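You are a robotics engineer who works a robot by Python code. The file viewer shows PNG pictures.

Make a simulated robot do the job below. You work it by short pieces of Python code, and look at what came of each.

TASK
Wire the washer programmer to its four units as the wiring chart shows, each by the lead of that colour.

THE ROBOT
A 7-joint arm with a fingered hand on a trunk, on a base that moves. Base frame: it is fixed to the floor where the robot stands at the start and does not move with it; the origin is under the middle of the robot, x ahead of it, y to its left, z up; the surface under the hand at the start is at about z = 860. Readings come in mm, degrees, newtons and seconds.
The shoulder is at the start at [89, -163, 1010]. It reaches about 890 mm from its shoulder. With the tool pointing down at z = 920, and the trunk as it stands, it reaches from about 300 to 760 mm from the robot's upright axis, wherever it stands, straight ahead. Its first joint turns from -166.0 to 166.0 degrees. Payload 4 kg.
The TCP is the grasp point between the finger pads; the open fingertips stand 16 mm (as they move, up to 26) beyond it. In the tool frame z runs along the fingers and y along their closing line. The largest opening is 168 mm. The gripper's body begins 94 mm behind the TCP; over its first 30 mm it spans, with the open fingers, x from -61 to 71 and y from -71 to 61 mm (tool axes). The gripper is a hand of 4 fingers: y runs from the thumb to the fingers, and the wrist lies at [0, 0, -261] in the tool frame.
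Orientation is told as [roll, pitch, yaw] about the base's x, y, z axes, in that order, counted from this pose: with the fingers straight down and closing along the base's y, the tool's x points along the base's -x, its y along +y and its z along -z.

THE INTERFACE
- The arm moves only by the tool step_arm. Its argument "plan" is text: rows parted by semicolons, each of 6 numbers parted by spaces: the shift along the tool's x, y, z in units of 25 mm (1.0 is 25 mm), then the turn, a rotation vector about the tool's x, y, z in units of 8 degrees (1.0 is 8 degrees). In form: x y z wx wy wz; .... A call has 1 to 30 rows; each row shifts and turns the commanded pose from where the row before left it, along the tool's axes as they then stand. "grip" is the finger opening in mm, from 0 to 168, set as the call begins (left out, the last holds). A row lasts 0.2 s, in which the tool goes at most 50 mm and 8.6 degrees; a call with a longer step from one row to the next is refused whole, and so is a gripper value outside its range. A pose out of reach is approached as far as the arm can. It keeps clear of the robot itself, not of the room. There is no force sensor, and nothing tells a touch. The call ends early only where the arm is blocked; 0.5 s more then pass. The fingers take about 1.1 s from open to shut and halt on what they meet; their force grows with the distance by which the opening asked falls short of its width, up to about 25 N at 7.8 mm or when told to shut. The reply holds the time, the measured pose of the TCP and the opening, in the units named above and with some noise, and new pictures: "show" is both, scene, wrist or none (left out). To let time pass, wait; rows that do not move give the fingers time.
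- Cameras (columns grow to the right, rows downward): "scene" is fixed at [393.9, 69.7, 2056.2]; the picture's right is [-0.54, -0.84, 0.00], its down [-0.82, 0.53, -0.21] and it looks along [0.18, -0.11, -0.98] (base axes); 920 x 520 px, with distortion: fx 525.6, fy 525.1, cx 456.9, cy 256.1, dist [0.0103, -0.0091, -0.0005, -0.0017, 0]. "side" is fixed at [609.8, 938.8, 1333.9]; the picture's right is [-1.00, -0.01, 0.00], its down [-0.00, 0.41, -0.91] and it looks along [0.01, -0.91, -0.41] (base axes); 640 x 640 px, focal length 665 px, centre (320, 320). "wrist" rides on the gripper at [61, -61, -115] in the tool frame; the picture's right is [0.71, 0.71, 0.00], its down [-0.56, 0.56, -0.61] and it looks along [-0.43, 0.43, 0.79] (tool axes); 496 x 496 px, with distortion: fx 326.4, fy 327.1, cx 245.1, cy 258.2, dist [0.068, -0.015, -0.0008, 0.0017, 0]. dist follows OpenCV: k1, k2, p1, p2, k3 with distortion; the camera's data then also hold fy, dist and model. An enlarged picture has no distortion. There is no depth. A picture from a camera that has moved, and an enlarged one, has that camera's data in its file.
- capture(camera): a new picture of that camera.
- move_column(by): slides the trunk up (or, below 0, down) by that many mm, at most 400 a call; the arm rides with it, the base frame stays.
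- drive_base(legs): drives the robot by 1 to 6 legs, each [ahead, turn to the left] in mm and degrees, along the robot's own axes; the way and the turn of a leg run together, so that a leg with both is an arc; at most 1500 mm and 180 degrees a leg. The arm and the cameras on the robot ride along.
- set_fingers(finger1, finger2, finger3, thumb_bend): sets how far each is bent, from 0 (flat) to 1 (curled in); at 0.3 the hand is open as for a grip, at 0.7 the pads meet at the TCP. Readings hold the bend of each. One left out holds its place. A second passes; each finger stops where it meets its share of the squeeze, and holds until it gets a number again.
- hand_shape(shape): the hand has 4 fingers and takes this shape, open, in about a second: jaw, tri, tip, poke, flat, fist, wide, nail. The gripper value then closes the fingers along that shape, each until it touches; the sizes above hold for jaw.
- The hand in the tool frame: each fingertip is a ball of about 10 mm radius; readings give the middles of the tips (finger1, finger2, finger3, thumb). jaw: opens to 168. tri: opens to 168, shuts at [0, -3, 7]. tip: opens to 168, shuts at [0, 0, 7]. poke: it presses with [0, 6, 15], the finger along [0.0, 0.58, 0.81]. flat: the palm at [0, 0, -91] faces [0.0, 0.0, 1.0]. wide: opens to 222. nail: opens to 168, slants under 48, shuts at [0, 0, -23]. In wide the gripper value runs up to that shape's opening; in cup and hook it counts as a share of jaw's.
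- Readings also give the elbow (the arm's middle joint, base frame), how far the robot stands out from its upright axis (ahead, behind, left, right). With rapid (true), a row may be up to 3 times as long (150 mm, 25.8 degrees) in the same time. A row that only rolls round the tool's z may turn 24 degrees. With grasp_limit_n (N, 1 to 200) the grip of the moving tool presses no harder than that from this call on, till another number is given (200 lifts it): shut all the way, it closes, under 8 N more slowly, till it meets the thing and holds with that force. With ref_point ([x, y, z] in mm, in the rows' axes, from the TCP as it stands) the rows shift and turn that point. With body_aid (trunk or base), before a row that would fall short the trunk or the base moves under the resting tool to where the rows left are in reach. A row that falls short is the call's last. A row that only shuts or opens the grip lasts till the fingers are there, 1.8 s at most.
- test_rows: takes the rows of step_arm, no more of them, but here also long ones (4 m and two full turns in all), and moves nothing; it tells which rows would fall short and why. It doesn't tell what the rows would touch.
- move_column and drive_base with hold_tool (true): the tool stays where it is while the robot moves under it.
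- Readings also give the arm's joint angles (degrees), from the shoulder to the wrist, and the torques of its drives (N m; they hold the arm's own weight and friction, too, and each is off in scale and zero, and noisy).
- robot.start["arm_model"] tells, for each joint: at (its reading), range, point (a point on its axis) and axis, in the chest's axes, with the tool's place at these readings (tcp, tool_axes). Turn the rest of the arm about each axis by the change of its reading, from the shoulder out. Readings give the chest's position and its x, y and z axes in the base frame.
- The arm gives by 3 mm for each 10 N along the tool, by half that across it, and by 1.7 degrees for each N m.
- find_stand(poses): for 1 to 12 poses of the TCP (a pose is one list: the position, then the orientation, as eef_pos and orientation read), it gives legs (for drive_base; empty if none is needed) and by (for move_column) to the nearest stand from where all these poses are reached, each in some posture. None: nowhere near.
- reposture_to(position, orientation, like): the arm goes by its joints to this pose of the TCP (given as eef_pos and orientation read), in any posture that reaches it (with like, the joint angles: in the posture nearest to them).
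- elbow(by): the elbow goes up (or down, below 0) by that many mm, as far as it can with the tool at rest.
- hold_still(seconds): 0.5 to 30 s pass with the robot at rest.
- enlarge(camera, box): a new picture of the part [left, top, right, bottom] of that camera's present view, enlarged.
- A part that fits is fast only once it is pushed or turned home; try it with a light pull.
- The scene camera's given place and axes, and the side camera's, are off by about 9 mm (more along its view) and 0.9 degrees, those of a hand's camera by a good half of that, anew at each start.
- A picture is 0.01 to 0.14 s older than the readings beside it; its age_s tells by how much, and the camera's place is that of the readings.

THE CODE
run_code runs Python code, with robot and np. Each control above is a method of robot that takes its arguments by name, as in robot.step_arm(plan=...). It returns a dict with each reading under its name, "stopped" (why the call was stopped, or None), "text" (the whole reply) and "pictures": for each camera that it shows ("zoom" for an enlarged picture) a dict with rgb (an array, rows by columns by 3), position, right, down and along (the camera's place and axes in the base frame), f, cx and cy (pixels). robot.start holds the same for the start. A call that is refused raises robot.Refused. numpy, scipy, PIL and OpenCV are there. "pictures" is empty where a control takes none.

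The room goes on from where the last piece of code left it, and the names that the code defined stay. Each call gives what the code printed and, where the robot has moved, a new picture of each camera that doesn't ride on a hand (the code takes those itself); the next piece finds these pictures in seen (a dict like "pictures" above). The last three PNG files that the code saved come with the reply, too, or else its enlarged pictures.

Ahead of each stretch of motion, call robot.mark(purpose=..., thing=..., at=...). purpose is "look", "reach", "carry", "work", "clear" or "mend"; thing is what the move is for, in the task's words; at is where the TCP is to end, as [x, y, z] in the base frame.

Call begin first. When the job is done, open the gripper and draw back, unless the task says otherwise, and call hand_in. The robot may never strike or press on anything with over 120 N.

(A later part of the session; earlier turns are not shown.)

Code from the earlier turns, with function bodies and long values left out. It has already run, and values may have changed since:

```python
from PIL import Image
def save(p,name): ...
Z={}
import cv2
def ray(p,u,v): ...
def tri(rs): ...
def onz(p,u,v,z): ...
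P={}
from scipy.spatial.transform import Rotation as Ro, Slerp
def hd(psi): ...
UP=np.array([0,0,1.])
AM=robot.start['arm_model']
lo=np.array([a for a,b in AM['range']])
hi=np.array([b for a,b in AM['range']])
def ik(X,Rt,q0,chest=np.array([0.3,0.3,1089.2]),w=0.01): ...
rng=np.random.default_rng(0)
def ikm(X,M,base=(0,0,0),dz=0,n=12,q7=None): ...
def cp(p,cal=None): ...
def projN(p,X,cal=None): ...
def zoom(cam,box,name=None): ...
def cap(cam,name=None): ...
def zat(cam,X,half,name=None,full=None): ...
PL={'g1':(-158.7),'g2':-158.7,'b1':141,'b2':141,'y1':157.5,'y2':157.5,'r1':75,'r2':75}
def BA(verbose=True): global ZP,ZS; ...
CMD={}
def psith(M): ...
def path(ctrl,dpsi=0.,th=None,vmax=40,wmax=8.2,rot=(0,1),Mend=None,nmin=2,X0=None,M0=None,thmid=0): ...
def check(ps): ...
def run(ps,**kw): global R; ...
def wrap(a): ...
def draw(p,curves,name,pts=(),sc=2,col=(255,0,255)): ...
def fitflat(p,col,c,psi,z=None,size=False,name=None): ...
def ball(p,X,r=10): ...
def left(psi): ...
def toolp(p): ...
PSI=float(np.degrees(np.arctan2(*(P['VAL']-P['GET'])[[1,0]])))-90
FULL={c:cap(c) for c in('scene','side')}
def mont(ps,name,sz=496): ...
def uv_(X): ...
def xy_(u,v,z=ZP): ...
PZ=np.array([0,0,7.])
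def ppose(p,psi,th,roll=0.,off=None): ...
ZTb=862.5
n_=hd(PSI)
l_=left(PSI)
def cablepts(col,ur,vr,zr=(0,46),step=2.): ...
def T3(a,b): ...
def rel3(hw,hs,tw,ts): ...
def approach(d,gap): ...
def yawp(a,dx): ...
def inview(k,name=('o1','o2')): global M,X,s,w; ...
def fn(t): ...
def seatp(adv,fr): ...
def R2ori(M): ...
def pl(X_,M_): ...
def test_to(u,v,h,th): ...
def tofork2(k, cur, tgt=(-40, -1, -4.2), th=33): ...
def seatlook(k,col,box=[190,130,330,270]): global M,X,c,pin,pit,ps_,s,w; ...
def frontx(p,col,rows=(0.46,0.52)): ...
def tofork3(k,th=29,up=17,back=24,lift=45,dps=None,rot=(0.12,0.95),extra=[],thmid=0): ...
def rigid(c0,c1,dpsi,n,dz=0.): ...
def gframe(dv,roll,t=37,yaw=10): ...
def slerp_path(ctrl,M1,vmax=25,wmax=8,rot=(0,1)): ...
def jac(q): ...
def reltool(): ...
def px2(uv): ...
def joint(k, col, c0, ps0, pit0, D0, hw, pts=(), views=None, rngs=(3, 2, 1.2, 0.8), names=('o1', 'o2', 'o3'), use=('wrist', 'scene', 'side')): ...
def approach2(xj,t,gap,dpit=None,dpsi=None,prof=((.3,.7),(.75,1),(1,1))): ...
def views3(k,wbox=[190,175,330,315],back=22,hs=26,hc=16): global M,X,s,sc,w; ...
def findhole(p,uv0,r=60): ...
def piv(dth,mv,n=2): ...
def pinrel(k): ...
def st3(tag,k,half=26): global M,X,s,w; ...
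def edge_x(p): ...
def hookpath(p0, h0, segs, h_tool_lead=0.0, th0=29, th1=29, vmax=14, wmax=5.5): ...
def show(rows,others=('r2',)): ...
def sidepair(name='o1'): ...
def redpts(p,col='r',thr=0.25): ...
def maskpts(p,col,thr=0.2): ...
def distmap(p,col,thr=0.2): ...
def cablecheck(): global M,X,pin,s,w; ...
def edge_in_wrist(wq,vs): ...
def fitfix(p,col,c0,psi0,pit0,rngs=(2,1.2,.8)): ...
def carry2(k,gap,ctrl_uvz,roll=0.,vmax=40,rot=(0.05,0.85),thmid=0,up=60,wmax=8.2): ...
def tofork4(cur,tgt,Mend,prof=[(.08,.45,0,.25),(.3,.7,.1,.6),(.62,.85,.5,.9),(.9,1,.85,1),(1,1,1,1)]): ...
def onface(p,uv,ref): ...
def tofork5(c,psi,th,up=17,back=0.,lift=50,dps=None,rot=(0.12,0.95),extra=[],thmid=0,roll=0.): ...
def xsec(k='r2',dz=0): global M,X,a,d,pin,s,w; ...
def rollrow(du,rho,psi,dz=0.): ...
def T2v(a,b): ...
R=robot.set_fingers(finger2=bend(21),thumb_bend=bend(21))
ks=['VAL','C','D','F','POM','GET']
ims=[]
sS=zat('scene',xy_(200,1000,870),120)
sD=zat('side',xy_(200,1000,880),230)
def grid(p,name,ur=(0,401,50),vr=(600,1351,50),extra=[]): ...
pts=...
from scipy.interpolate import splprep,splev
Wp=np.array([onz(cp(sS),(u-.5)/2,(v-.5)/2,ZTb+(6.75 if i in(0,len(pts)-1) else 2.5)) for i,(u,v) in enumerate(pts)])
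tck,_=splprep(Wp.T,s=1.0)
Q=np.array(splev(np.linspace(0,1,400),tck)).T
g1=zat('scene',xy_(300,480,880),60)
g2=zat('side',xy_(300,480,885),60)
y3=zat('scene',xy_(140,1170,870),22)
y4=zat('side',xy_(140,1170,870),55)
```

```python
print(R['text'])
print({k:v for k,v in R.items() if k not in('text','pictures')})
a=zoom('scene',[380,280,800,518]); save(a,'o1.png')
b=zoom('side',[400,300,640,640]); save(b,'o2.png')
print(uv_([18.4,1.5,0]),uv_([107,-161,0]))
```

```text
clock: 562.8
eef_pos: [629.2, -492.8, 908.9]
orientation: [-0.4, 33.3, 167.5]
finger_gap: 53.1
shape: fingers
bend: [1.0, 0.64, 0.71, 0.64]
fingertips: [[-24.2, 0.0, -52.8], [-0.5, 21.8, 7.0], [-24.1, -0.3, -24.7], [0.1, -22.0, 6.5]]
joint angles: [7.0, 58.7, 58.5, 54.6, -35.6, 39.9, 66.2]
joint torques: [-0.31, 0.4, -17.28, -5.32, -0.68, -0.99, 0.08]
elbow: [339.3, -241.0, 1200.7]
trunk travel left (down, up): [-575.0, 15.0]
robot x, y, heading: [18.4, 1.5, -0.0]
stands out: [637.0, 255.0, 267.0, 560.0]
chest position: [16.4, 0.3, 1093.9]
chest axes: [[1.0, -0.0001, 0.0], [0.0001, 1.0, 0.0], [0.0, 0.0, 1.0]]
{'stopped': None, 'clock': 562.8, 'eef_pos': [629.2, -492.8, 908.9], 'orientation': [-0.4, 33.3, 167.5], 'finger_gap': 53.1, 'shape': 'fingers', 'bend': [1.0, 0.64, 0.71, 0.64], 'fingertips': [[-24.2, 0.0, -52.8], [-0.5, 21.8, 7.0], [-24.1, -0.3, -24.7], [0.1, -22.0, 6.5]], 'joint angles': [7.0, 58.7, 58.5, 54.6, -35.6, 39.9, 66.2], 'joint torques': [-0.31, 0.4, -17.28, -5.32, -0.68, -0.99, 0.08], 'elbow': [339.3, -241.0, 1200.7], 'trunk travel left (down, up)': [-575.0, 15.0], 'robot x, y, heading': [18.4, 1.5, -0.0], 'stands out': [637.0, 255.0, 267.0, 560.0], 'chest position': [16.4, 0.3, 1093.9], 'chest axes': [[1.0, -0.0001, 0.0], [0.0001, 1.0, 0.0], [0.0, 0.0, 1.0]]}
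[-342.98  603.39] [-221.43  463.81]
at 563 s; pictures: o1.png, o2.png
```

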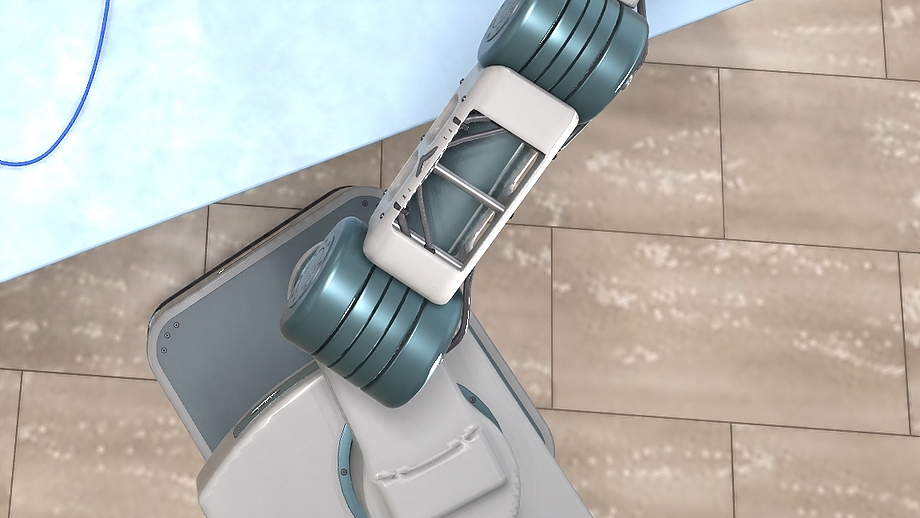

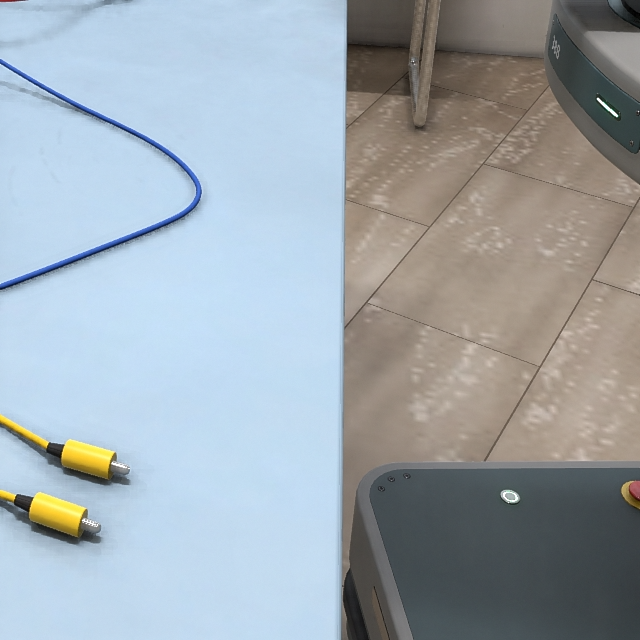

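```python
print(lo,hi)
poses={'fork y1':ppose(P['y1']-hd(157.5)*24+UP*6,157.5,26),'edge y1':ppose(xy_(-14,1200,ZP),167,24),'A':ppose(P['A']-n_*14,PSI,25),'Aseat':ppose(P['A']-n_*30,PSI,33),
 'edge y2':ppose(xy_(-14,757,ZP),167.5,31),'edge y2k':ppose(xy_(8,757,ZP+6),167.5,38),'SER':ppose(P['SER']-n_*14,PSI,35)}
for base in [(18.4,1.5,77.5),(18.4,1.5,90),(18.4,1.5,100),(18.4+80*np.cos(np.radians(85)),1.5+80*np.sin(np.radians(85)),85),(18.4+60*np.cos(np.radians(95)),1.5+60*np.sin(np.radians(95)),95)]:
    sh=np.array([base[0],base[1],0])+hd(base[2])*89-left(base[2])*163
    print('base',np.round(base,1),'shoulder uv',uv_(sh).round())
    for k,(X_,M_) in poses.items():
        o=ikm(X_,M_,base,dz=4.7,n=8); wr=X_+M_@np.array([0,0,-261])
        print('  ',k,'wrist dist %.0f'%np.linalg.norm((wr-sh)[:2]),(round(o[0][0],1),o[0][1].round()) if o else None)
```

```text
[-164. -135.  -84.    2.  -84. -115. -172.] [164. 135. 118. 147.  84. 115. 172.]
base [18.4  1.5 77.5] shoulder uv [-180.  692.]
   fork y1 wrist dist 657 None
   edge y1 wrist dist 578 None
   A wrist dist 445 (np.float64(68.8), array([55., 36., 43., 78., -0., 34., 90.]))
   Aseat wrist dist 397 (np.float64(60.0), array([23., 75., 51., 68., -5., 29., 86.]))
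   edge y2 wrist dist 312 (np.float64(39.1), array([125., -59.,  34., 106., -30.,  65., -42.]))
   edge y2k wrist dist 360 (np.float64(40.6), array([105., -30.,  36., 106., -31.,  72., -48.]))
   SER wrist dist 450 (np.float64(69.1), array([39., 36., 46., 78.,  9., 22., 99.]))
base [18.4  1.5 90. ] shoulder uv [-203.  725.]
   fork y1 wrist dist 650 None
   edge y1 wrist dist 561 None
   A wrist dist 464 (np.float64(70.8), array([72., 29., 44., 76.,  1., 35., 91.]))
   Aseat wrist dist 416 (np.float64(48.9), array([84., 12., 34., 98.,  4., 15., 95.]))
   edge y2 wrist dist 329 (np.float64(41.5), array([  41.,   67.,   36.,  101.,   10.,   73., -104.]))
   edge y2k wrist dist 378 (np.float64(38.3), array([102., -10.,  35., 109., -22.,  73., -60.]))
   SER wrist dist 457 (np.float64(70.1), array([54., 33., 48., 74.,  9., 23., 99.]))
base [ 18.4   1.5 100. ] shoulder uv [-226.  748.]
   fork y1 wrist dist 653 None
   edge y1 wrist dist 555 None
   A wrist dist 487 (np.float64(71.4), array([85., 25., 45., 73.,  1., 36., 92.]))
   Aseat wrist dist 438 (np.float64(61.1), array([73., 40., 41., 86., -1., 20., 89.]))
   edge y2 wrist dist 351 (np.float64(38.3), array([ 65.,  50.,  32., 109.,   4.,  70., -96.]))
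   edge y2k wrist dist 400 (np.float64(40.5), array([118., -17.,  38., 104., -28.,  74., -53.]))
   SER wrist dist 471 (np.float64(66.3), array([ 95.,  -8.,  46.,  78.,  16.,  23., 106.]))
base [25.4 81.2 85. ] shoulder uv [-203.  792.]
   fork y1 wrist dist 608 None
   edge y1 wrist dist 506 (np.float64(29.3), array([ 52.,   8.,  56.,  64., -55.,  72.,  -1.]))
   A wrist dist 465 (np.float64(64.1), array([95.,  2., 40., 83.,  0., 32., 91.]))
   Aseat wrist dist 416 (np.float64(68.9), array([51., 60., 45., 78., -8., 24., 81.]))
   edge y2 wrist dist 330 (np.float64(25.0), array([111., -21.,  25., 122.,  -9.,  64., -76.]))
   edge y2k wrist dist 379 (np.float64(39.3), array([  75.,   27.,   35.,  107.,   12.,   76., -105.]))
   SER wrist dist 436 (np.float64(61.0), array([101., -28.,  42.,  86.,  14.,  19., 105.]))
base [13.2 61.3 95. ] shoulder uv [-232.  794.]
   fork y1 wrist dist 629 None
   edge y1 wrist dist 521 None
   A wrist dist 494 (np.float64(62.7), array([101.,   3.,  44.,  75.,   1.,  35.,  92.]))
   Aseat wrist dist 445 (np.float64(62.7), array([75., 39., 42., 84., -4., 21., 86.]))
   edge y2 wrist dist 359 (np.float64(35.6), array([  74.,   39.,   31.,  111.,    9.,   69., -103.]))
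   edge y2k wrist dist 408 (np.float64(38.5), array([112.,  -9.,  36., 105., -13.,  77., -73.]))
   SER wrist dist 464 (np.float64(70.5), array([67., 30., 48., 75.,  6., 23., 96.]))
at 563 s; pictures: none, as the robot has not moved
```

```python
def bestq(X_,M_,base,n=8):
    Rb=Ro.from_euler('z',base[2],degrees=True).as_matrix(); Xl=Rb.T@(X_-np.array([base[0],base[1],4.7])); Ml=Rb.T@M_; out=[]
    wr=Xl+Ml@np.array([0,0,-261]); az=np.degrees(np.arctan2(wr[1]+163,wr[0]-89))
    for i in range(n):
        q0=np.array([np.clip(az+rng.uniform(0,110),-160,160),rng.uniform(-60,70),45,70,rng.uniform(-60,60),rng.uniform(10,100),rng.uniform(-170,170)])
        q,e=ik(Xl,Ml,q0,w=0.0003)
        if e<0.5: out.append((round(float(min(np.min(q-lo),np.min(hi-q))),1),q.round()))
    out.sort(key=lambda a:-a[0]); return out[0] if out else None
for dist in (160,240,320):
    base=(18.4+dist*np.cos(np.radians(77.55)),1.5+dist*np.sin(np.radians(77.55)),77.55)
    sh=np.array([base[0],base[1],0])+hd(base[2])*89-left(base[2])*163
    print('base',np.round(base,1),'shoulder uv',uv_(sh).round())
    for k,(X_,M_) in poses.items():
        wr=X_+M_@np.array([0,0,-261]); print('  ',k,'wrist dist %.0f'%np.linalg.norm((wr-sh)[:2]),bestq(X_,M_,base))
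```

```text
base [ 52.9 157.7  77.6] shoulder uv [-180.  852.]
   fork y1 wrist dist 553 None
   edge y1 wrist dist 443 (50.2, array([ 52.,   2.,  37.,  97., -31.,  62., -28.]))
   A wrist dist 450 (67.4, array([70., 37., 42., 80., -8., 34., 79.]))
   Aseat wrist dist 403 (59.1, array([ 40.,  76.,  50.,  69., -16.,  29.,  76.]))
   edge y2 wrist dist 319 (32.3, array([  42.,   71.,   38.,   99.,   32.,   68., -140.]))
   edge y2k wrist dist 366 (41.6, array([  68.,   36.,   37.,  105.,   30.,   73., -130.]))
   SER wrist dist 403 (61.9, array([26., 73., 52., 68., -6., 26., 85.]))
base [ 70.1 235.9  77.6] shoulder uv [-180.  932.]
   fork y1 wrist dist 512 None
   edge y1 wrist dist 384 (50.2, array([ 96., -49.,  38.,  95., -34.,  60., -19.]))
   A wrist dist 474 (62.6, array([ 67.,  50.,  50.,  65., -15.,  41.,  75.]))
   Aseat wrist dist 429 (56.5, array([ 46.,  78.,  56.,  59., -22.,  35.,  73.]))
   edge y2 wrist dist 351 (27.1, array([  65.,   53.,   35.,  105.,   33.,   64., -145.]))
   edge y2k wrist dist 395 (37.5, array([ 115.,  -17.,   34.,  109.,   18.,   74., -114.]))
   SER wrist dist 401 (61.0, array([ 35.,  74.,  51.,  70., -12.,  26.,  80.]))
base [ 87.4 314.   77.6] shoulder uv [-180. 1012.]
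   fork y1 wrist dist 481 None
   edge y1 wrist dist 333 (44.4, array([111., -59.,  34., 103., -30.,  59., -27.]))
   A wrist dist 509 (42.1, array([ 71.,  55.,  62.,  44., -23.,  51.,  75.]))
   Aseat wrist dist 467 (53.3, array([ 61.,  70.,  58.,  55., -27.,  38.,  71.]))
   edge y2 wrist dist 397 (32.5, array([ 110.,    3.,   30.,  114.,   26.,   62., -133.]))
   edge y2k wrist dist 436 (32.8, array([ 115.,   -8.,   40.,  101.,   37.,   73., -139.]))
   SER wrist dist 416 (60.3, array([ 43.,  75.,  53.,  66., -17.,  28.,  76.]))
at 563 s; pictures: none, as the robot has not moved
```

```python
X_,M_=poses['fork y1']; print(X_,uv_(X_),X_+M_@np.array([0,0,-261]))
print(AM)
base=(70.1,235.9,77.55)
Rb=Ro.from_euler('z',base[2],degrees=True).as_matrix(); Xl=Rb.T@(X_-np.array([base[0],base[1],4.7])); Ml=Rb.T@M_
for i in range(8):
    q0=np.array([rng.uniform(-40,100),rng.uniform(-60,70),45,70,rng.uniform(-60,60),rng.uniform(10,100),rng.uniform(-170,170)])
    q,e=ik(Xl,Ml,q0,w=0.0003); print(q.round(),round(e,1))
fs=robot.find_stand(poses=[list(map(float,X_))+list(map(float,R2ori(M_))) for X_,M_ in poses.values()]); print(fs['text'] if isinstance(fs,dict) else fs)
```

```text
[638.17 460.98 881.66] [ 163.16 1185.68] [ 743.87  417.19 1116.24]
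{'at': [79.79, -27.4, -1.94, 91.95, -26.58, 90.0, -115.81], 'range': [[-164.0, 164.0], [-135.0, 135.0], [-84.0, 118.0], [2.0, 147.0], [-84.0, 84.0], [-115.0, 115.0], [-172.0, 172.0]], 'point': [[60.0, 0.1, -159.7], [89.5, -163.3, -79.7], [89.5, -163.3, 0.1], [106.0, -184.7, 263.4], [235.1, -352.2, 299.4], [302.5, -384.8, 299.4], [302.5, -384.8, 229.4]], 'axis': [[0.0, -0.0001, -1.0], [0.0, -0.0001, -1.0], [0.7922, 0.6103, -0.0001], [0.7922, 0.6103, -0.0001], [0.0, 0.0, -1.0], [0.4354, 0.9002, -0.0001], [0.0, -0.0001, -1.0]], 'slides': [False, False, False, False, False, False, False], 'tcp': [302.5, -384.9, 38.6], 'tool_axes': [[-1.0, 0.0, 0.0], [0.0, 1.0, -0.0001], [0.0, -0.0001, -1.0]]}
[ 67.   8.  60.  57. -63.  78.  -5.] 17.8
[ 67.   8.  60.  57. -63.  78.  -5.] 17.8
[  65.   -5.   73.   31.   68.  108. -120.] 0.0
[  50.   15.   73.   31.   60.  107. -117.] 0.0
[ 67.   8.  60.  57. -63.  78.  -5.] 17.8
[ 67.   8.  60.  57. -63.  78.  -5.] 17.8
[ 67.   8.  60.  57. -63.  78.  -5.] 17.8
[ 67.   8.  60.  57. -63.  78.  -5.] 17.8
legs: [[0.0, 71.6], [237.2, 0.0], [0.0, -71.6]]
by: 0.0
at 563 s; pictures: scene, side
```

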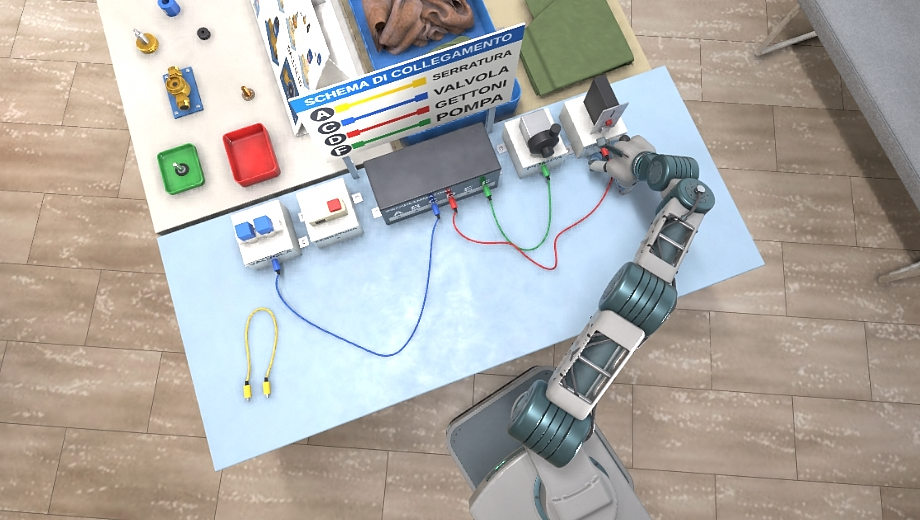

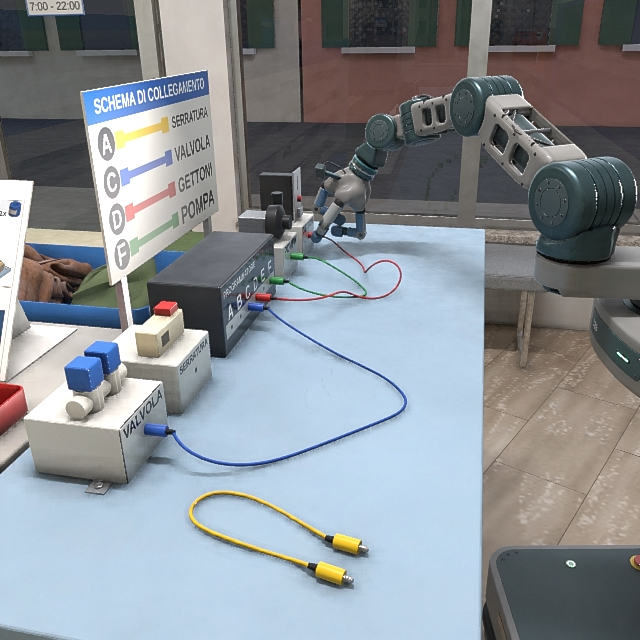

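```python
def ikb(X_,M_,base,q0,w=0.0003):
    Rb=Ro.from_euler('z',base[2],degrees=True).as_matrix(); Xl=Rb.T@(X_-np.array([base[0],base[1],4.7])); Ml=Rb.T@M_
    q,e=ik(Xl,Ml,np.array(q0,float),w=w); return q,e
def basat(dist,h=77.55,hend=None): return (18.4+dist*np.cos(np.radians(h)),1.5+dist*np.sin(np.radians(h)),h if hend is None else hend)
for base in [basat(240),basat(320),basat(400),basat(300,72),basat(300,72,30),basat(300,72,0)]:
    print('base',np.round(base,1),uv_([base[0],base[1],0]).round())
    for th in (8,14,20,26):
        X_,M_=ppose(P['y1']-hd(157.5)*24+UP*6,157.5,th); o=[]
        for q0 in ([base[2]-10,8,50,70,-50,70,-20],[base[2]-10,8,50,70,30,80,-110]):
            q,e=ikb(X_,M_,base,q0); o.append((q.round().astype(int).tolist(),round(e,1)))
        print('  th',th,o)
```

```text
base [ 70.1 235.9  77.6] [-343.  843.]
  th 8 [([67, -5, 38, 88, -10, 60, -45], np.float64(0.0)), ([50, 19, 39, 86, -9, 61, -52], np.float64(0.0))]
  th 14 [([69, -3, 44, 79, -21, 67, -38], np.float64(0.0)), ([53, 19, 44, 78, -19, 69, -45], np.float64(0.0))]
  th 20 [([67, 5, 53, 66, -41, 75, -23], np.float64(0.0)), ([60, 14, 53, 66, -40, 76, -26], np.float64(0.0))]
  th 26 [([67, 8, 60, 57, -63, 78, -4], np.float64(17.7)), ([67, 8, 60, 57, -63, 78, -4], np.float64(17.7))]
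base [ 87.4 314.   77.6] [-343.  923.]
  th 8 [([74, -4, 32, 99, -7, 56, -54], np.float64(0.0)), ([53, 25, 33, 96, -6, 58, -63], np.float64(0.0))]
  th 14 [([76, -4, 37, 91, -15, 64, -50], np.float64(0.0)), ([55, 25, 39, 88, -12, 66, -59], np.float64(0.0))]
  th 20 [([77, -2, 44, 81, -26, 71, -41], np.float64(0.0)), ([58, 23, 45, 79, -23, 74, -50], np.float64(0.0))]
  th 26 [([72, 11, 57, 62, -61, 81, -13], np.float64(0.7)), ([72, 11, 57, 62, -61, 81, -13], np.float64(0.7))]
base [104.6 392.1  77.6] [-343. 1003.]
  th 8 [([80, -3, 28, 106, -5, 54, -64], np.float64(0.0)), ([57, 29, 30, 101, -3, 56, -74], np.float64(0.0))]
  th 14 [([83, -4, 33, 98, -11, 62, -60], np.float64(0.0)), ([58, 30, 35, 93, -7, 65, -72], np.float64(0.0))]
  th 20 [([85, -5, 39, 89, -19, 70, -54], np.float64(0.0)), ([60, 30, 41, 85, -13, 73, -68], np.float64(0.0))]
  th 26 [([86, -2, 47, 78, -34, 78, -42], np.float64(0.0)), ([64, 27, 48, 76, -26, 81, -55], np.float64(0.0))]
base [111.1 286.8  72. ] [-314.  902.]
  th 8 [([66, -5, 27, 106, -7, 53, -50], np.float64(0.0)), ([44, 26, 29, 103, -6, 55, -60], np.float64(0.0))]
  th 14 [([68, -5, 32, 99, -15, 60, -47], np.float64(0.0)), ([45, 26, 34, 96, -12, 62, -57], np.float64(0.0))]
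  th 20 [([69, -3, 38, 91, -24, 66, -41], np.float64(0.0)), ([48, 26, 40, 89, -20, 69, -51], np.float64(0.0))]
  th 26 [([68, 3, 46, 81, -39, 73, -30], np.float64(0.0)), ([53, 22, 47, 80, -36, 76, -37], np.float64(0.0))]
base [111.1 286.8  30. ] [-314.  902.]
  th 8 [([22, -7, 23, 113, -8, 50, -46], np.float64(0.0)), ([-2, 27, 24, 111, -6, 52, -58], np.float64(0.0))]
  th 14 [([24, -6, 28, 107, -14, 56, -44], np.float64(0.0)), ([-1, 28, 29, 104, -12, 59, -55], np.float64(0.0))]
  th 20 [([25, -5, 33, 100, -23, 62, -39], np.float64(0.0)), ([2, 28, 34, 98, -19, 65, -51], np.float64(0.0))]
  th 26 [([25, -1, 40, 93, -33, 68, -33], np.float64(0.0)), ([5, 26, 40, 91, -30, 71, -42], np.float64(0.0))]
base [111.1 286.8   0. ] [-314.  902.]
  th 8 [([-11, -8, 23, 113, -8, 50, -42], np.float64(0.0)), ([-35, 26, 24, 111, -7, 51, -53], np.float64(0.0))]
  th 14 [([-9, -7, 28, 107, -15, 55, -40], np.float64(0.0)), ([-33, 26, 29, 105, -13, 58, -51], np.float64(0.0))]
  th 20 [([-8, -5, 33, 101, -24, 61, -36], np.float64(0.0)), ([-31, 26, 34, 98, -20, 64, -46], np.float64(0.0))]
  th 26 [([-8, 0, 39, 93, -34, 66, -29], np.float64(0.0)), ([-27, 24, 40, 92, -32, 69, -38], np.float64(0.0))]
at 563 s; pictures: none, as the robot has not moved
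```

```python
a=zoom('scene',[380,280,800,518]); b=zoom('side',[400,300,640,640])
for uvb in [(405,476),(392,480),(382,489)]:
    print(tri([ray(cp(a),365,204),ray(cp(b),*uvb)]))
for z in (280,300,320):
    print(z,[ (onz(cp(a),u,v,z)[:2]-[18.4,1.5]).round() .tolist() for u,v in [(147,335),(150,318),(160,305),(152,370),(196,455),(230,255),(335,188),(350,185),(380,190),(550,440),(555,455)]])
```

```text
(array([ 229.02, -173.54,  285.95]), [12.737278609367785, 12.737278609367769])
(array([ 234.66, -177.19,  274.89]), [5.7980821487526795, 5.7980821487526715])
(array([ 238.03, -181.23,  256.38]), [0.5985169563598046, 0.5985169563598453])
280 [[240.0, 199.0], [258.0, 183.0], [266.0, 160.0], [195.0, 219.0], [63.0, 228.0], [270.0, 33.0], [266.0, -155.0], [258.0, -176.0], [227.0, -211.0], [-196.0, -215.0], [-216.0, -209.0]]
300 [[242.0, 198.0], [259.0, 181.0], [267.0, 159.0], [197.0, 217.0], [66.0, 226.0], [271.0, 34.0], [268.0, -152.0], [259.0, -174.0], [229.0, -207.0], [-190.0, -212.0], [-209.0, -206.0]]
320 [[243.0, 196.0], [261.0, 180.0], [268.0, 158.0], [199.0, 216.0], [70.0, 224.0], [272.0, 34.0], [269.0, -150.0], [260.0, -171.0], [230.0, -204.0], [-183.0, -209.0], [-203.0, -203.0]]
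at 563 s; pictures: 1816_zoom.png, 1817_zoom.png
```

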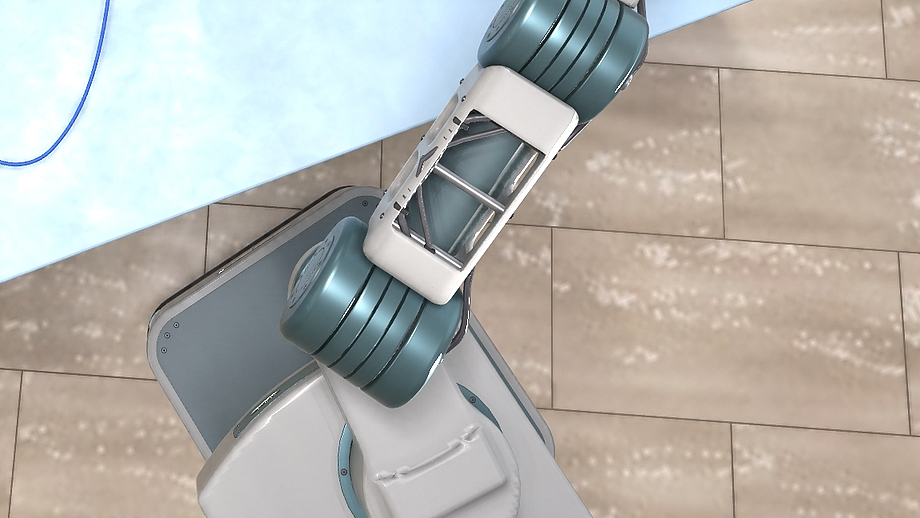

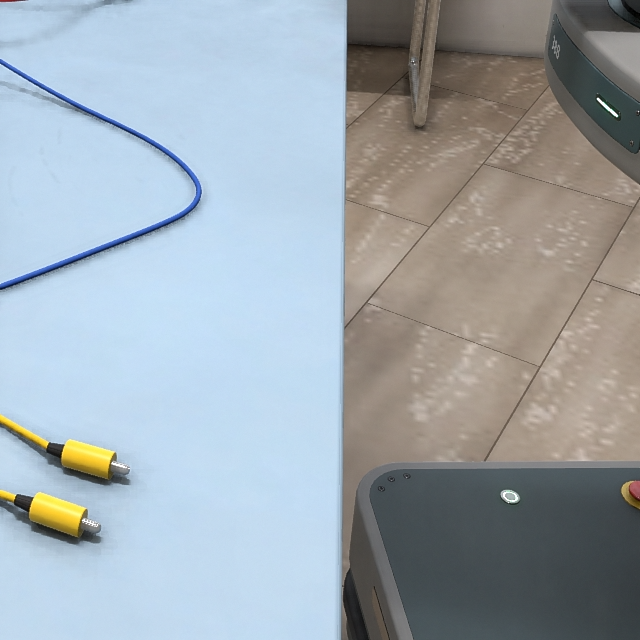

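```python
B0=np.array([18.4,1.5,0.]); H1=77.55; B1=B0+hd(H1)*260
Xh,Mh=ppose(P['y1']-hd(157.5)*24+UP*105,157.5,18,off=np.zeros(3))
Rz=Ro.from_euler('z',-H1,degrees=True).as_matrix(); Xq=B0+Rz@(Xh-B1); Mq=Rz@Mh; print(Xq,uv_(Xq),psith(Mq))
X0=CMD['X']
ps=path([X0-n_*10+UP*55,X0-n_*60+UP*75,Xq],dpsi=wrap(psith(Mq)[0]-psith(CMD['M'])[0]),th=18,vmax=42,rot=(0.25,1),Mend=Mq)
print(len(ps),check(ps))
for X_,M_ in ps[:6]: d=X_+M_@PZ-X0-CMD['M']@PZ; print(round(d@n_,1),round(d@l_,1),round(d[2],1),np.round(psith(M_),1))
```

```text
[ 340.14 -502.88  981.02] [ 79.94 180.24] (np.float64(79.94999999999999), np.float64(18.000000000000004))
14 would fall short: row 7, 8, 9 (row 7: the arm can't take that pose from this posture; short by 16.0 mm and 7.0 degrees; another posture of the arm reaches the last pose; with body_aid the robot looks for a place from which the rows are in reach)
fingertips at the last pose, as now bent (base frame): [[333.0, -544.0, 1020.0], [362.0, -506.0, 970.0], [335.0, -535.0, 992.0], [319.0, -499.0, 970.0]]
-5.9 -0.1 19.0 [-12.4  33. ]
-21.0 -1.4 38.4 [-8.4 32.4]
-30.2 -2.2 44.6 [-0.7 31.1]
-41.4 -3.7 50.2 [ 7.  29.9]
-54.9 -5.9 55.0 [14.7 28.6]
-70.7 -9.0 59.1 [22.4 27.3]
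at 563 s; pictures: scene, side
```

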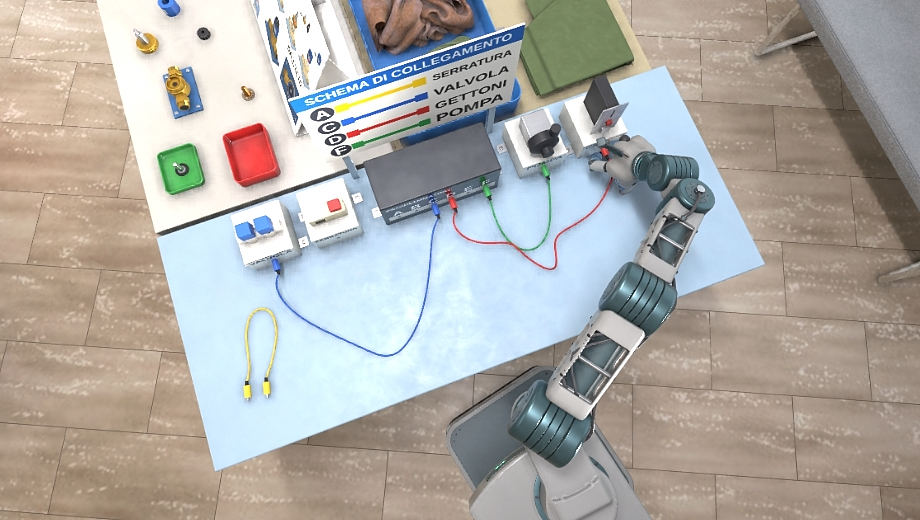

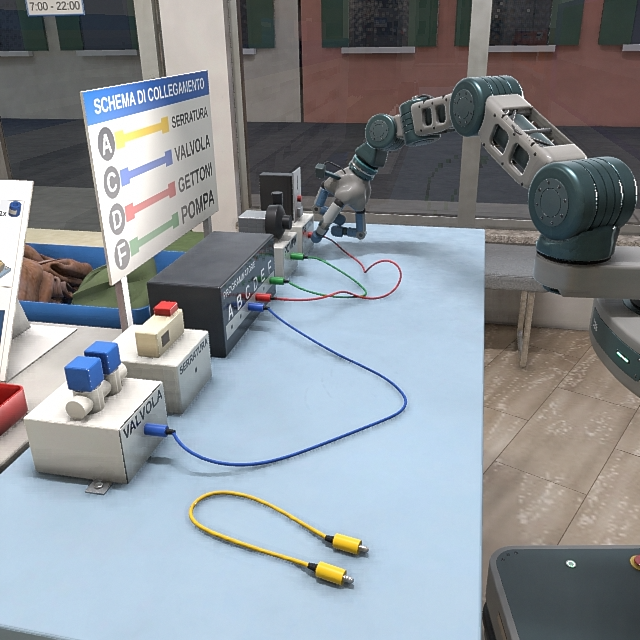

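```python
for up_,th_,rot_,thm in [(90,16,(0.4,1),-5),(90,14,(0.45,1),-6),(80,14,(0.5,1),0)]:
    Xh,Mh=ppose(P['y1']-hd(157.5)*24+UP*up_,157.5,th_,off=np.zeros(3)); Xq=B0+Rz@(Xh-B1); Mq=Rz@Mh
    ps=path([X0-n_*10+UP*50,X0-n_*110+UP*62,Xq],dpsi=wrap(psith(Mq)[0]-psith(CMD['M'])[0]),th=th_,vmax=42,rot=rot_,Mend=Mq,thmid=thm)
    print(up_,th_,len(ps),check(ps).split('\n')[0])
```

```text
90 16 15 would fall short: row 11, 12 (row 11: the arm can't take that pose from this posture; short by 10.0 mm and 4.0 degrees; another posture of the arm reaches the last pose; with body_aid the robot looks for a place from which the rows are in reach)
90 14 15 every row is in reach
80 14 15 would fall short: row 12 (row 12: the arm can't take that pose from this posture; short by 20.0 mm and 8.0 degrees; another posture of the arm reaches the last pose; with body_aid the robot looks for a place from which the rows are in reach)
at 563 s; pictures: scene, side
```

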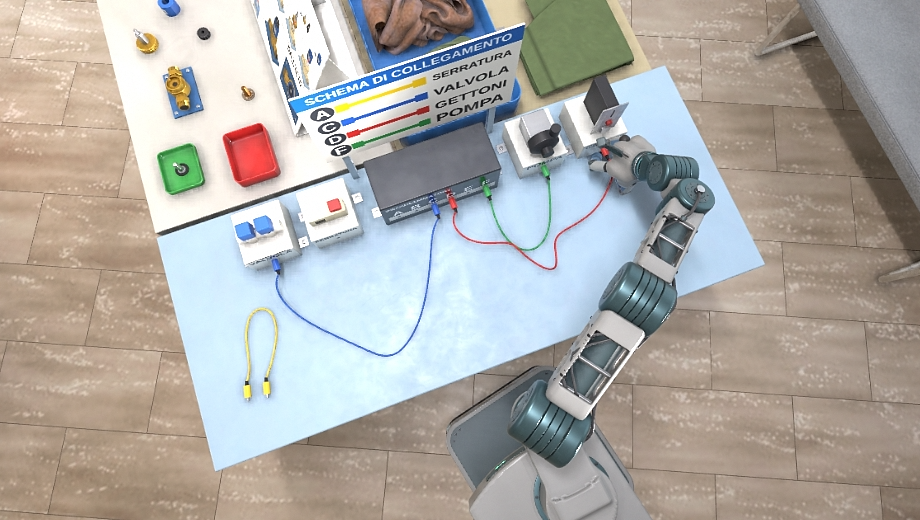

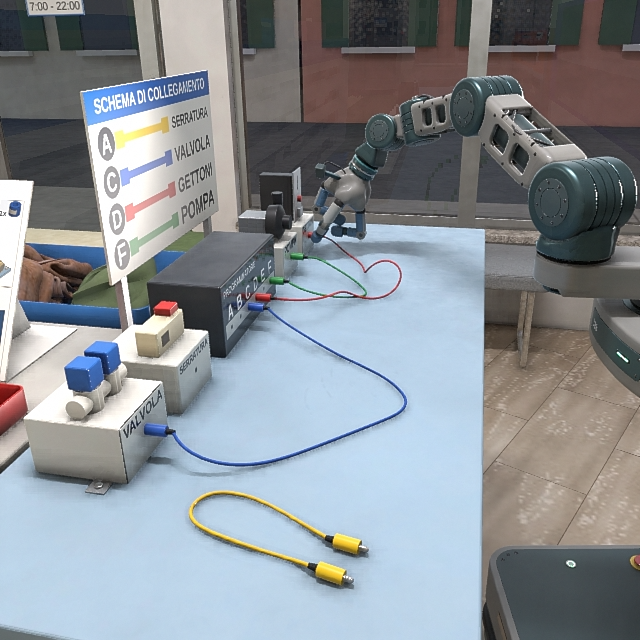

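```python
sS=zat('scene',xy_(220,450,880),100); sD=zat('side',xy_(220,450,885),110)
G=cablepts('r',(100,340),(280,660),(0,100),3.); print('red max height',G[np.argsort(-G[:,2])[:5]])
Xh,Mh=ppose(P['y1']-hd(157.5)*24+UP*90,157.5,14,off=np.zeros(3)); Xq=B0+Rz@(Xh-B1); Mq=Rz@Mh
ps=path([X0-n_*10+UP*50,X0-n_*110+UP*62,Xq],dpsi=wrap(psith(Mq)[0]-psith(CMD['M'])[0]),th=14,vmax=42,rot=(0.45,1),Mend=Mq,thmid=-6)
t=check(ps); print(t)
if t.startswith('every'):
    robot.mark(purpose='clear',thing='red lead plug in GETTONI',at=Xq.round().tolist())
    run(ps,grasp_limit_n=15); print(R['stands out'],R['elbow'],R['fingertips'])
    s=zat('side',P['GET']-n_*12,14); save(s,'o1.png')
```

```text
red max height [[232. 556.  98.]
 [232. 559.  98.]
 [232. 553.  98.]
 [232. 553.  96.]
 [232. 556.  96.]]
every row is in reach
fingertips at the last pose, as now bent (base frame): [[334.0, -540.0, 1007.0], [363.0, -506.0, 955.0], [336.0, -533.0, 979.0], [319.0, -499.0, 955.0]]
t 566.5 pos [340.7, -504.8, 962.8] err [0.48, -2.39, -3.36] [0.33, -0.45, 0.15] q [80.1, -10.5, 46.1, 59.7, -65.1, 81.7, 4.5] stopped None
[394.0, 255.0, 267.0, 617.0] [178.6, -363.3, 1244.1] [[-24.2, 0.0, -52.8], [-0.5, 21.8, 7.0], [-24.1, -0.3, -24.7], [0.1, -22.0, 6.5]]
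at 566 s; pictures: scene, side, o1.png
```

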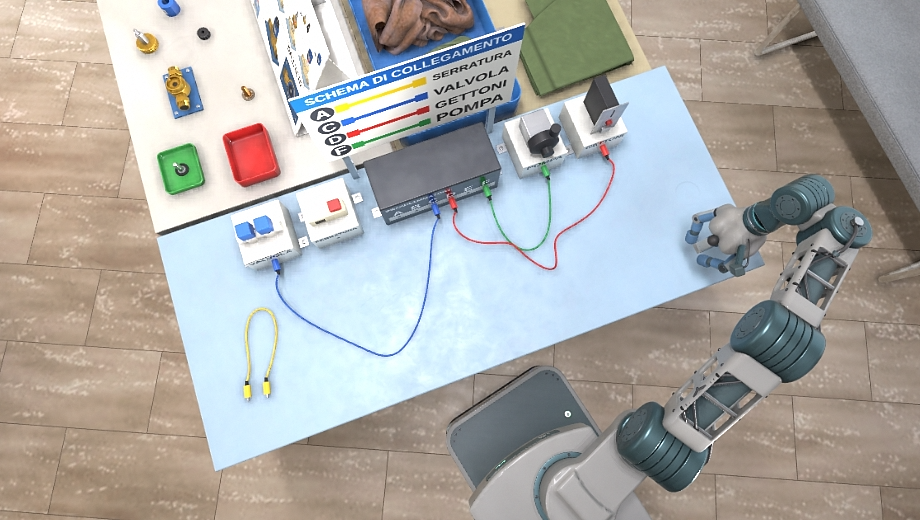

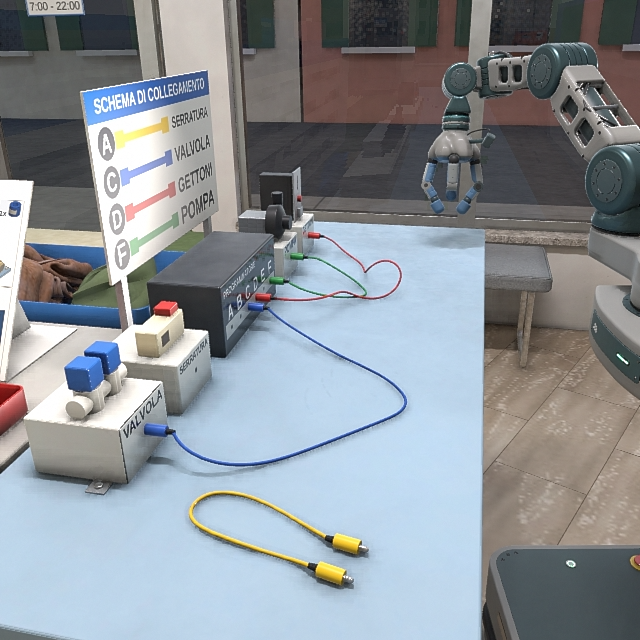

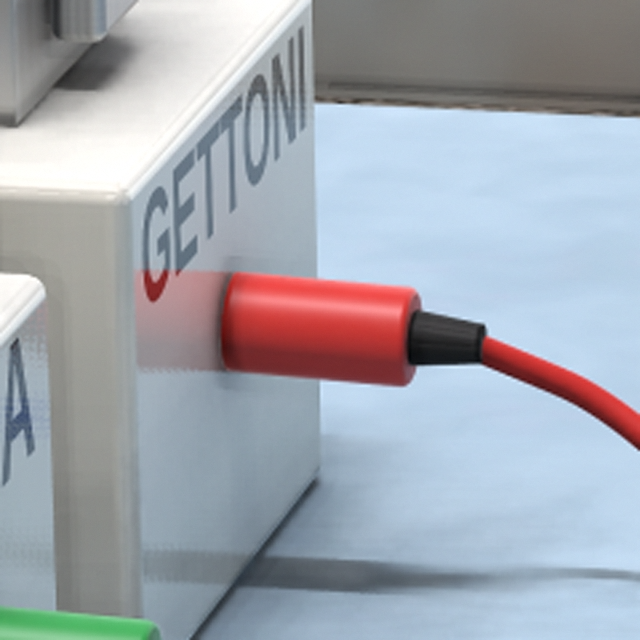

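```python
sS=zat('scene',xy_(220,450,880),100); sD=zat('side',xy_(220,450,885),110)
G=cablepts('r',(100,340),(280,660),(0,100),2.)
for v0_ in range(300,640,16):
    g=G[(G[:,1]>=v0_)&(G[:,1]<v0_+16)]
    if len(g):
        zs_=np.sort(g[:,2]); br=np.where(np.diff(zs_)>6)[0]; segs_=np.split(zs_,br+1)
        print(v0_,[(int(s_[0]),int(s_[-1]),int(g[(g[:,2]>=s_[0])&(g[:,2]<=s_[-1])][:,0].mean())) for s_ in segs_])
save(sD,'o1.png')
```

```text
300 [(0, 6, 262)]
316 [(0, 6, 254)]
332 [(0, 6, 248)]
348 [(0, 10, 243)]
364 [(2, 12, 240)]
380 [(8, 18, 236)]
396 [(14, 22, 232)]
412 [(18, 32, 227)]
428 [(30, 46, 218)]
444 [(0, 18, 165), (44, 62, 196)]
460 [(12, 62, 160)]
476 [(2, 62, 160)]
492 [(0, 10, 188), (60, 76, 162)]
508 [(2, 12, 215), (76, 84, 178)]
524 [(10, 24, 236), (62, 82, 207)]
540 [(24, 32, 248), (80, 98, 226)]
556 [(30, 36, 252), (96, 98, 232)]
572 [(34, 40, 257)]
588 [(36, 42, 263)]
604 [(38, 44, 271)]
620 [(42, 46, 285)]
636 [(44, 48, 315)]
at 566 s; pictures: o1.png
```

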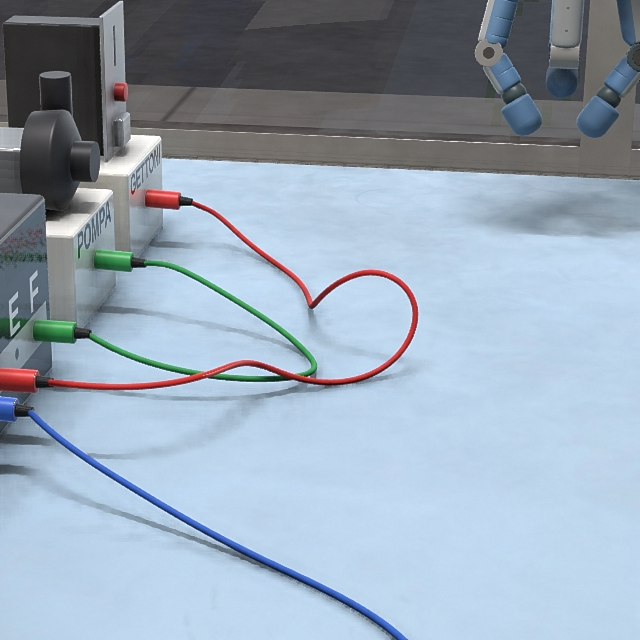

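```python
robot.mark(purpose='reach',thing='yellow lead plug',at=Xh.round().tolist())
b0=np.array(R['robot x, y, heading'])
R=robot.drive_base(legs=[[0,77.5],[260,0]])
print(R['text'])
b1=np.array(R['robot x, y, heading']); Rr=Ro.from_euler('z',b1[2]-b0[2],degrees=True).as_matrix()
CMD['X']=np.r_[b1[:2],0]+Rr@(CMD['X']-np.r_[b0[:2],0]); CMD['M']=Rr@CMD['M']
w=cap('wrist'); X,M=toolp(w); print('OFF',CMD['X']-X,psith(M),psith(CMD['M']),uv_(X+M@PZ),(X+M@PZ)[2]-ZTb); save(w,'o1.png')
```

```text
clock: 571.7
eef_pos: [635.5, 451.3, 961.3]
orientation: [0.2, 14.0, -22.1]
finger_gap: 52.8
shape: fingers
bend: [1.0, 0.64, 0.71, 0.64]
fingertips: [[-24.2, 0.0, -52.8], [-0.5, 21.8, 7.0], [-24.1, -0.3, -24.7], [0.1, -22.0, 6.5]]
joint angles: [82.2, -13.6, 46.7, 58.6, -65.5, 82.0, 5.5]
joint torques: [-0.23, -0.52, -15.14, -4.41, -0.54, -0.07, 0.07]
elbow: [464.1, 324.1, 1243.2]
trunk travel left (down, up): [-574.0, 16.0]
robot x, y, heading: [72.6, 244.2, 77.2]
stands out: [394.0, 262.0, 267.0, 615.0]
chest position: [71.1, 244.3, 1090.6]
chest axes: [[0.2187, 0.9758, 0.0004], [-0.9758, 0.2187, 0.0002], [0.0001, -0.0004, 1.0]]
OFF [-2.66 -5.77  4.57] (np.float64(157.80584773901364), np.float64(13.996674957799835)) (np.float64(157.15001199692654), np.float64(13.99999788700086)) [ 163.18 1177.34] 92.29772197173611
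at 572 s; pictures: scene, side, o1.png
```

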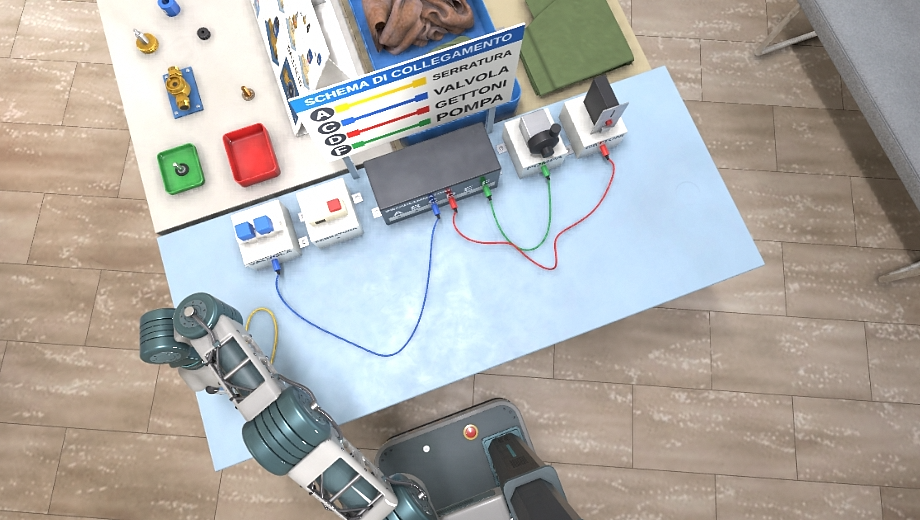

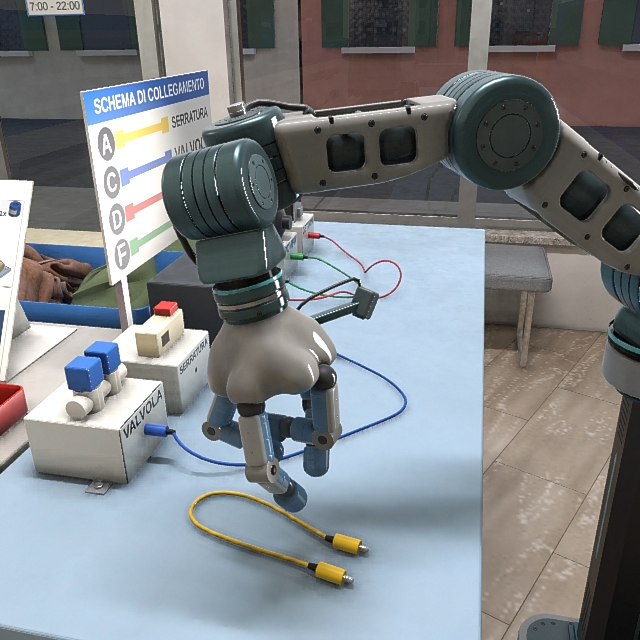

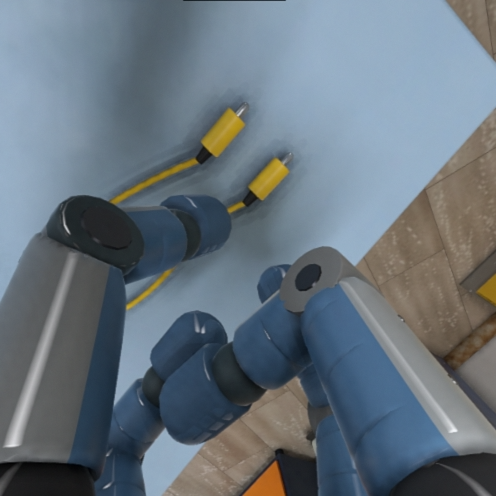

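```python
wq=zoom('wrist',[170,80,320,230])
for k,(u_,v_) in {'y2':(222,132),'y1':(268,179)}.items():
    c0=onz(cp(w),u_,v_,ZP); a=fitflat(wq,'y',c0,PL[k]); a2=fitflat(wq,'y',a[0],a[1],size=True)
    print(k,uv_(a[0]).round(1),uv_(P[k]).round(1),(a[0]-P[k]).round(1),round(a[1],1),a[3:],'size',a2[2])
save(wq,'o1.png')
s=zat('side',X+M@PZ,50); draw(s,[ball(s,X+M@np.array(t),10) for t in R['fingertips']],'o2')
print([uv_(onz(cp(w),u_,v_,ZTb)).round(1) for u_,v_ in [(446,0),(495,64),(495,90),(360,258),(140,488)]])
```

```text
y2 [ 128.7 1154.7] [ 128.2 1148.9] [1.7 5.5 0. ] 157.2 (90, 0.027575299274049246) size [ 6.73 25.91]
y1 [ 136.  1195.4] [ 135.6 1189.7] [ 1.5  5.5 -0.1] 157.5 (90, 0.06720876286774213) size [ 6.8 26.1]
[array([   1.7, 1226.7]), array([   2.7, 1281. ]), array([  11.1, 1294.3]), array([ 148.9, 1301.9]), array([ 480.9, 1273.8])]
at 572 s; pictures: o1.png, o2.png
```

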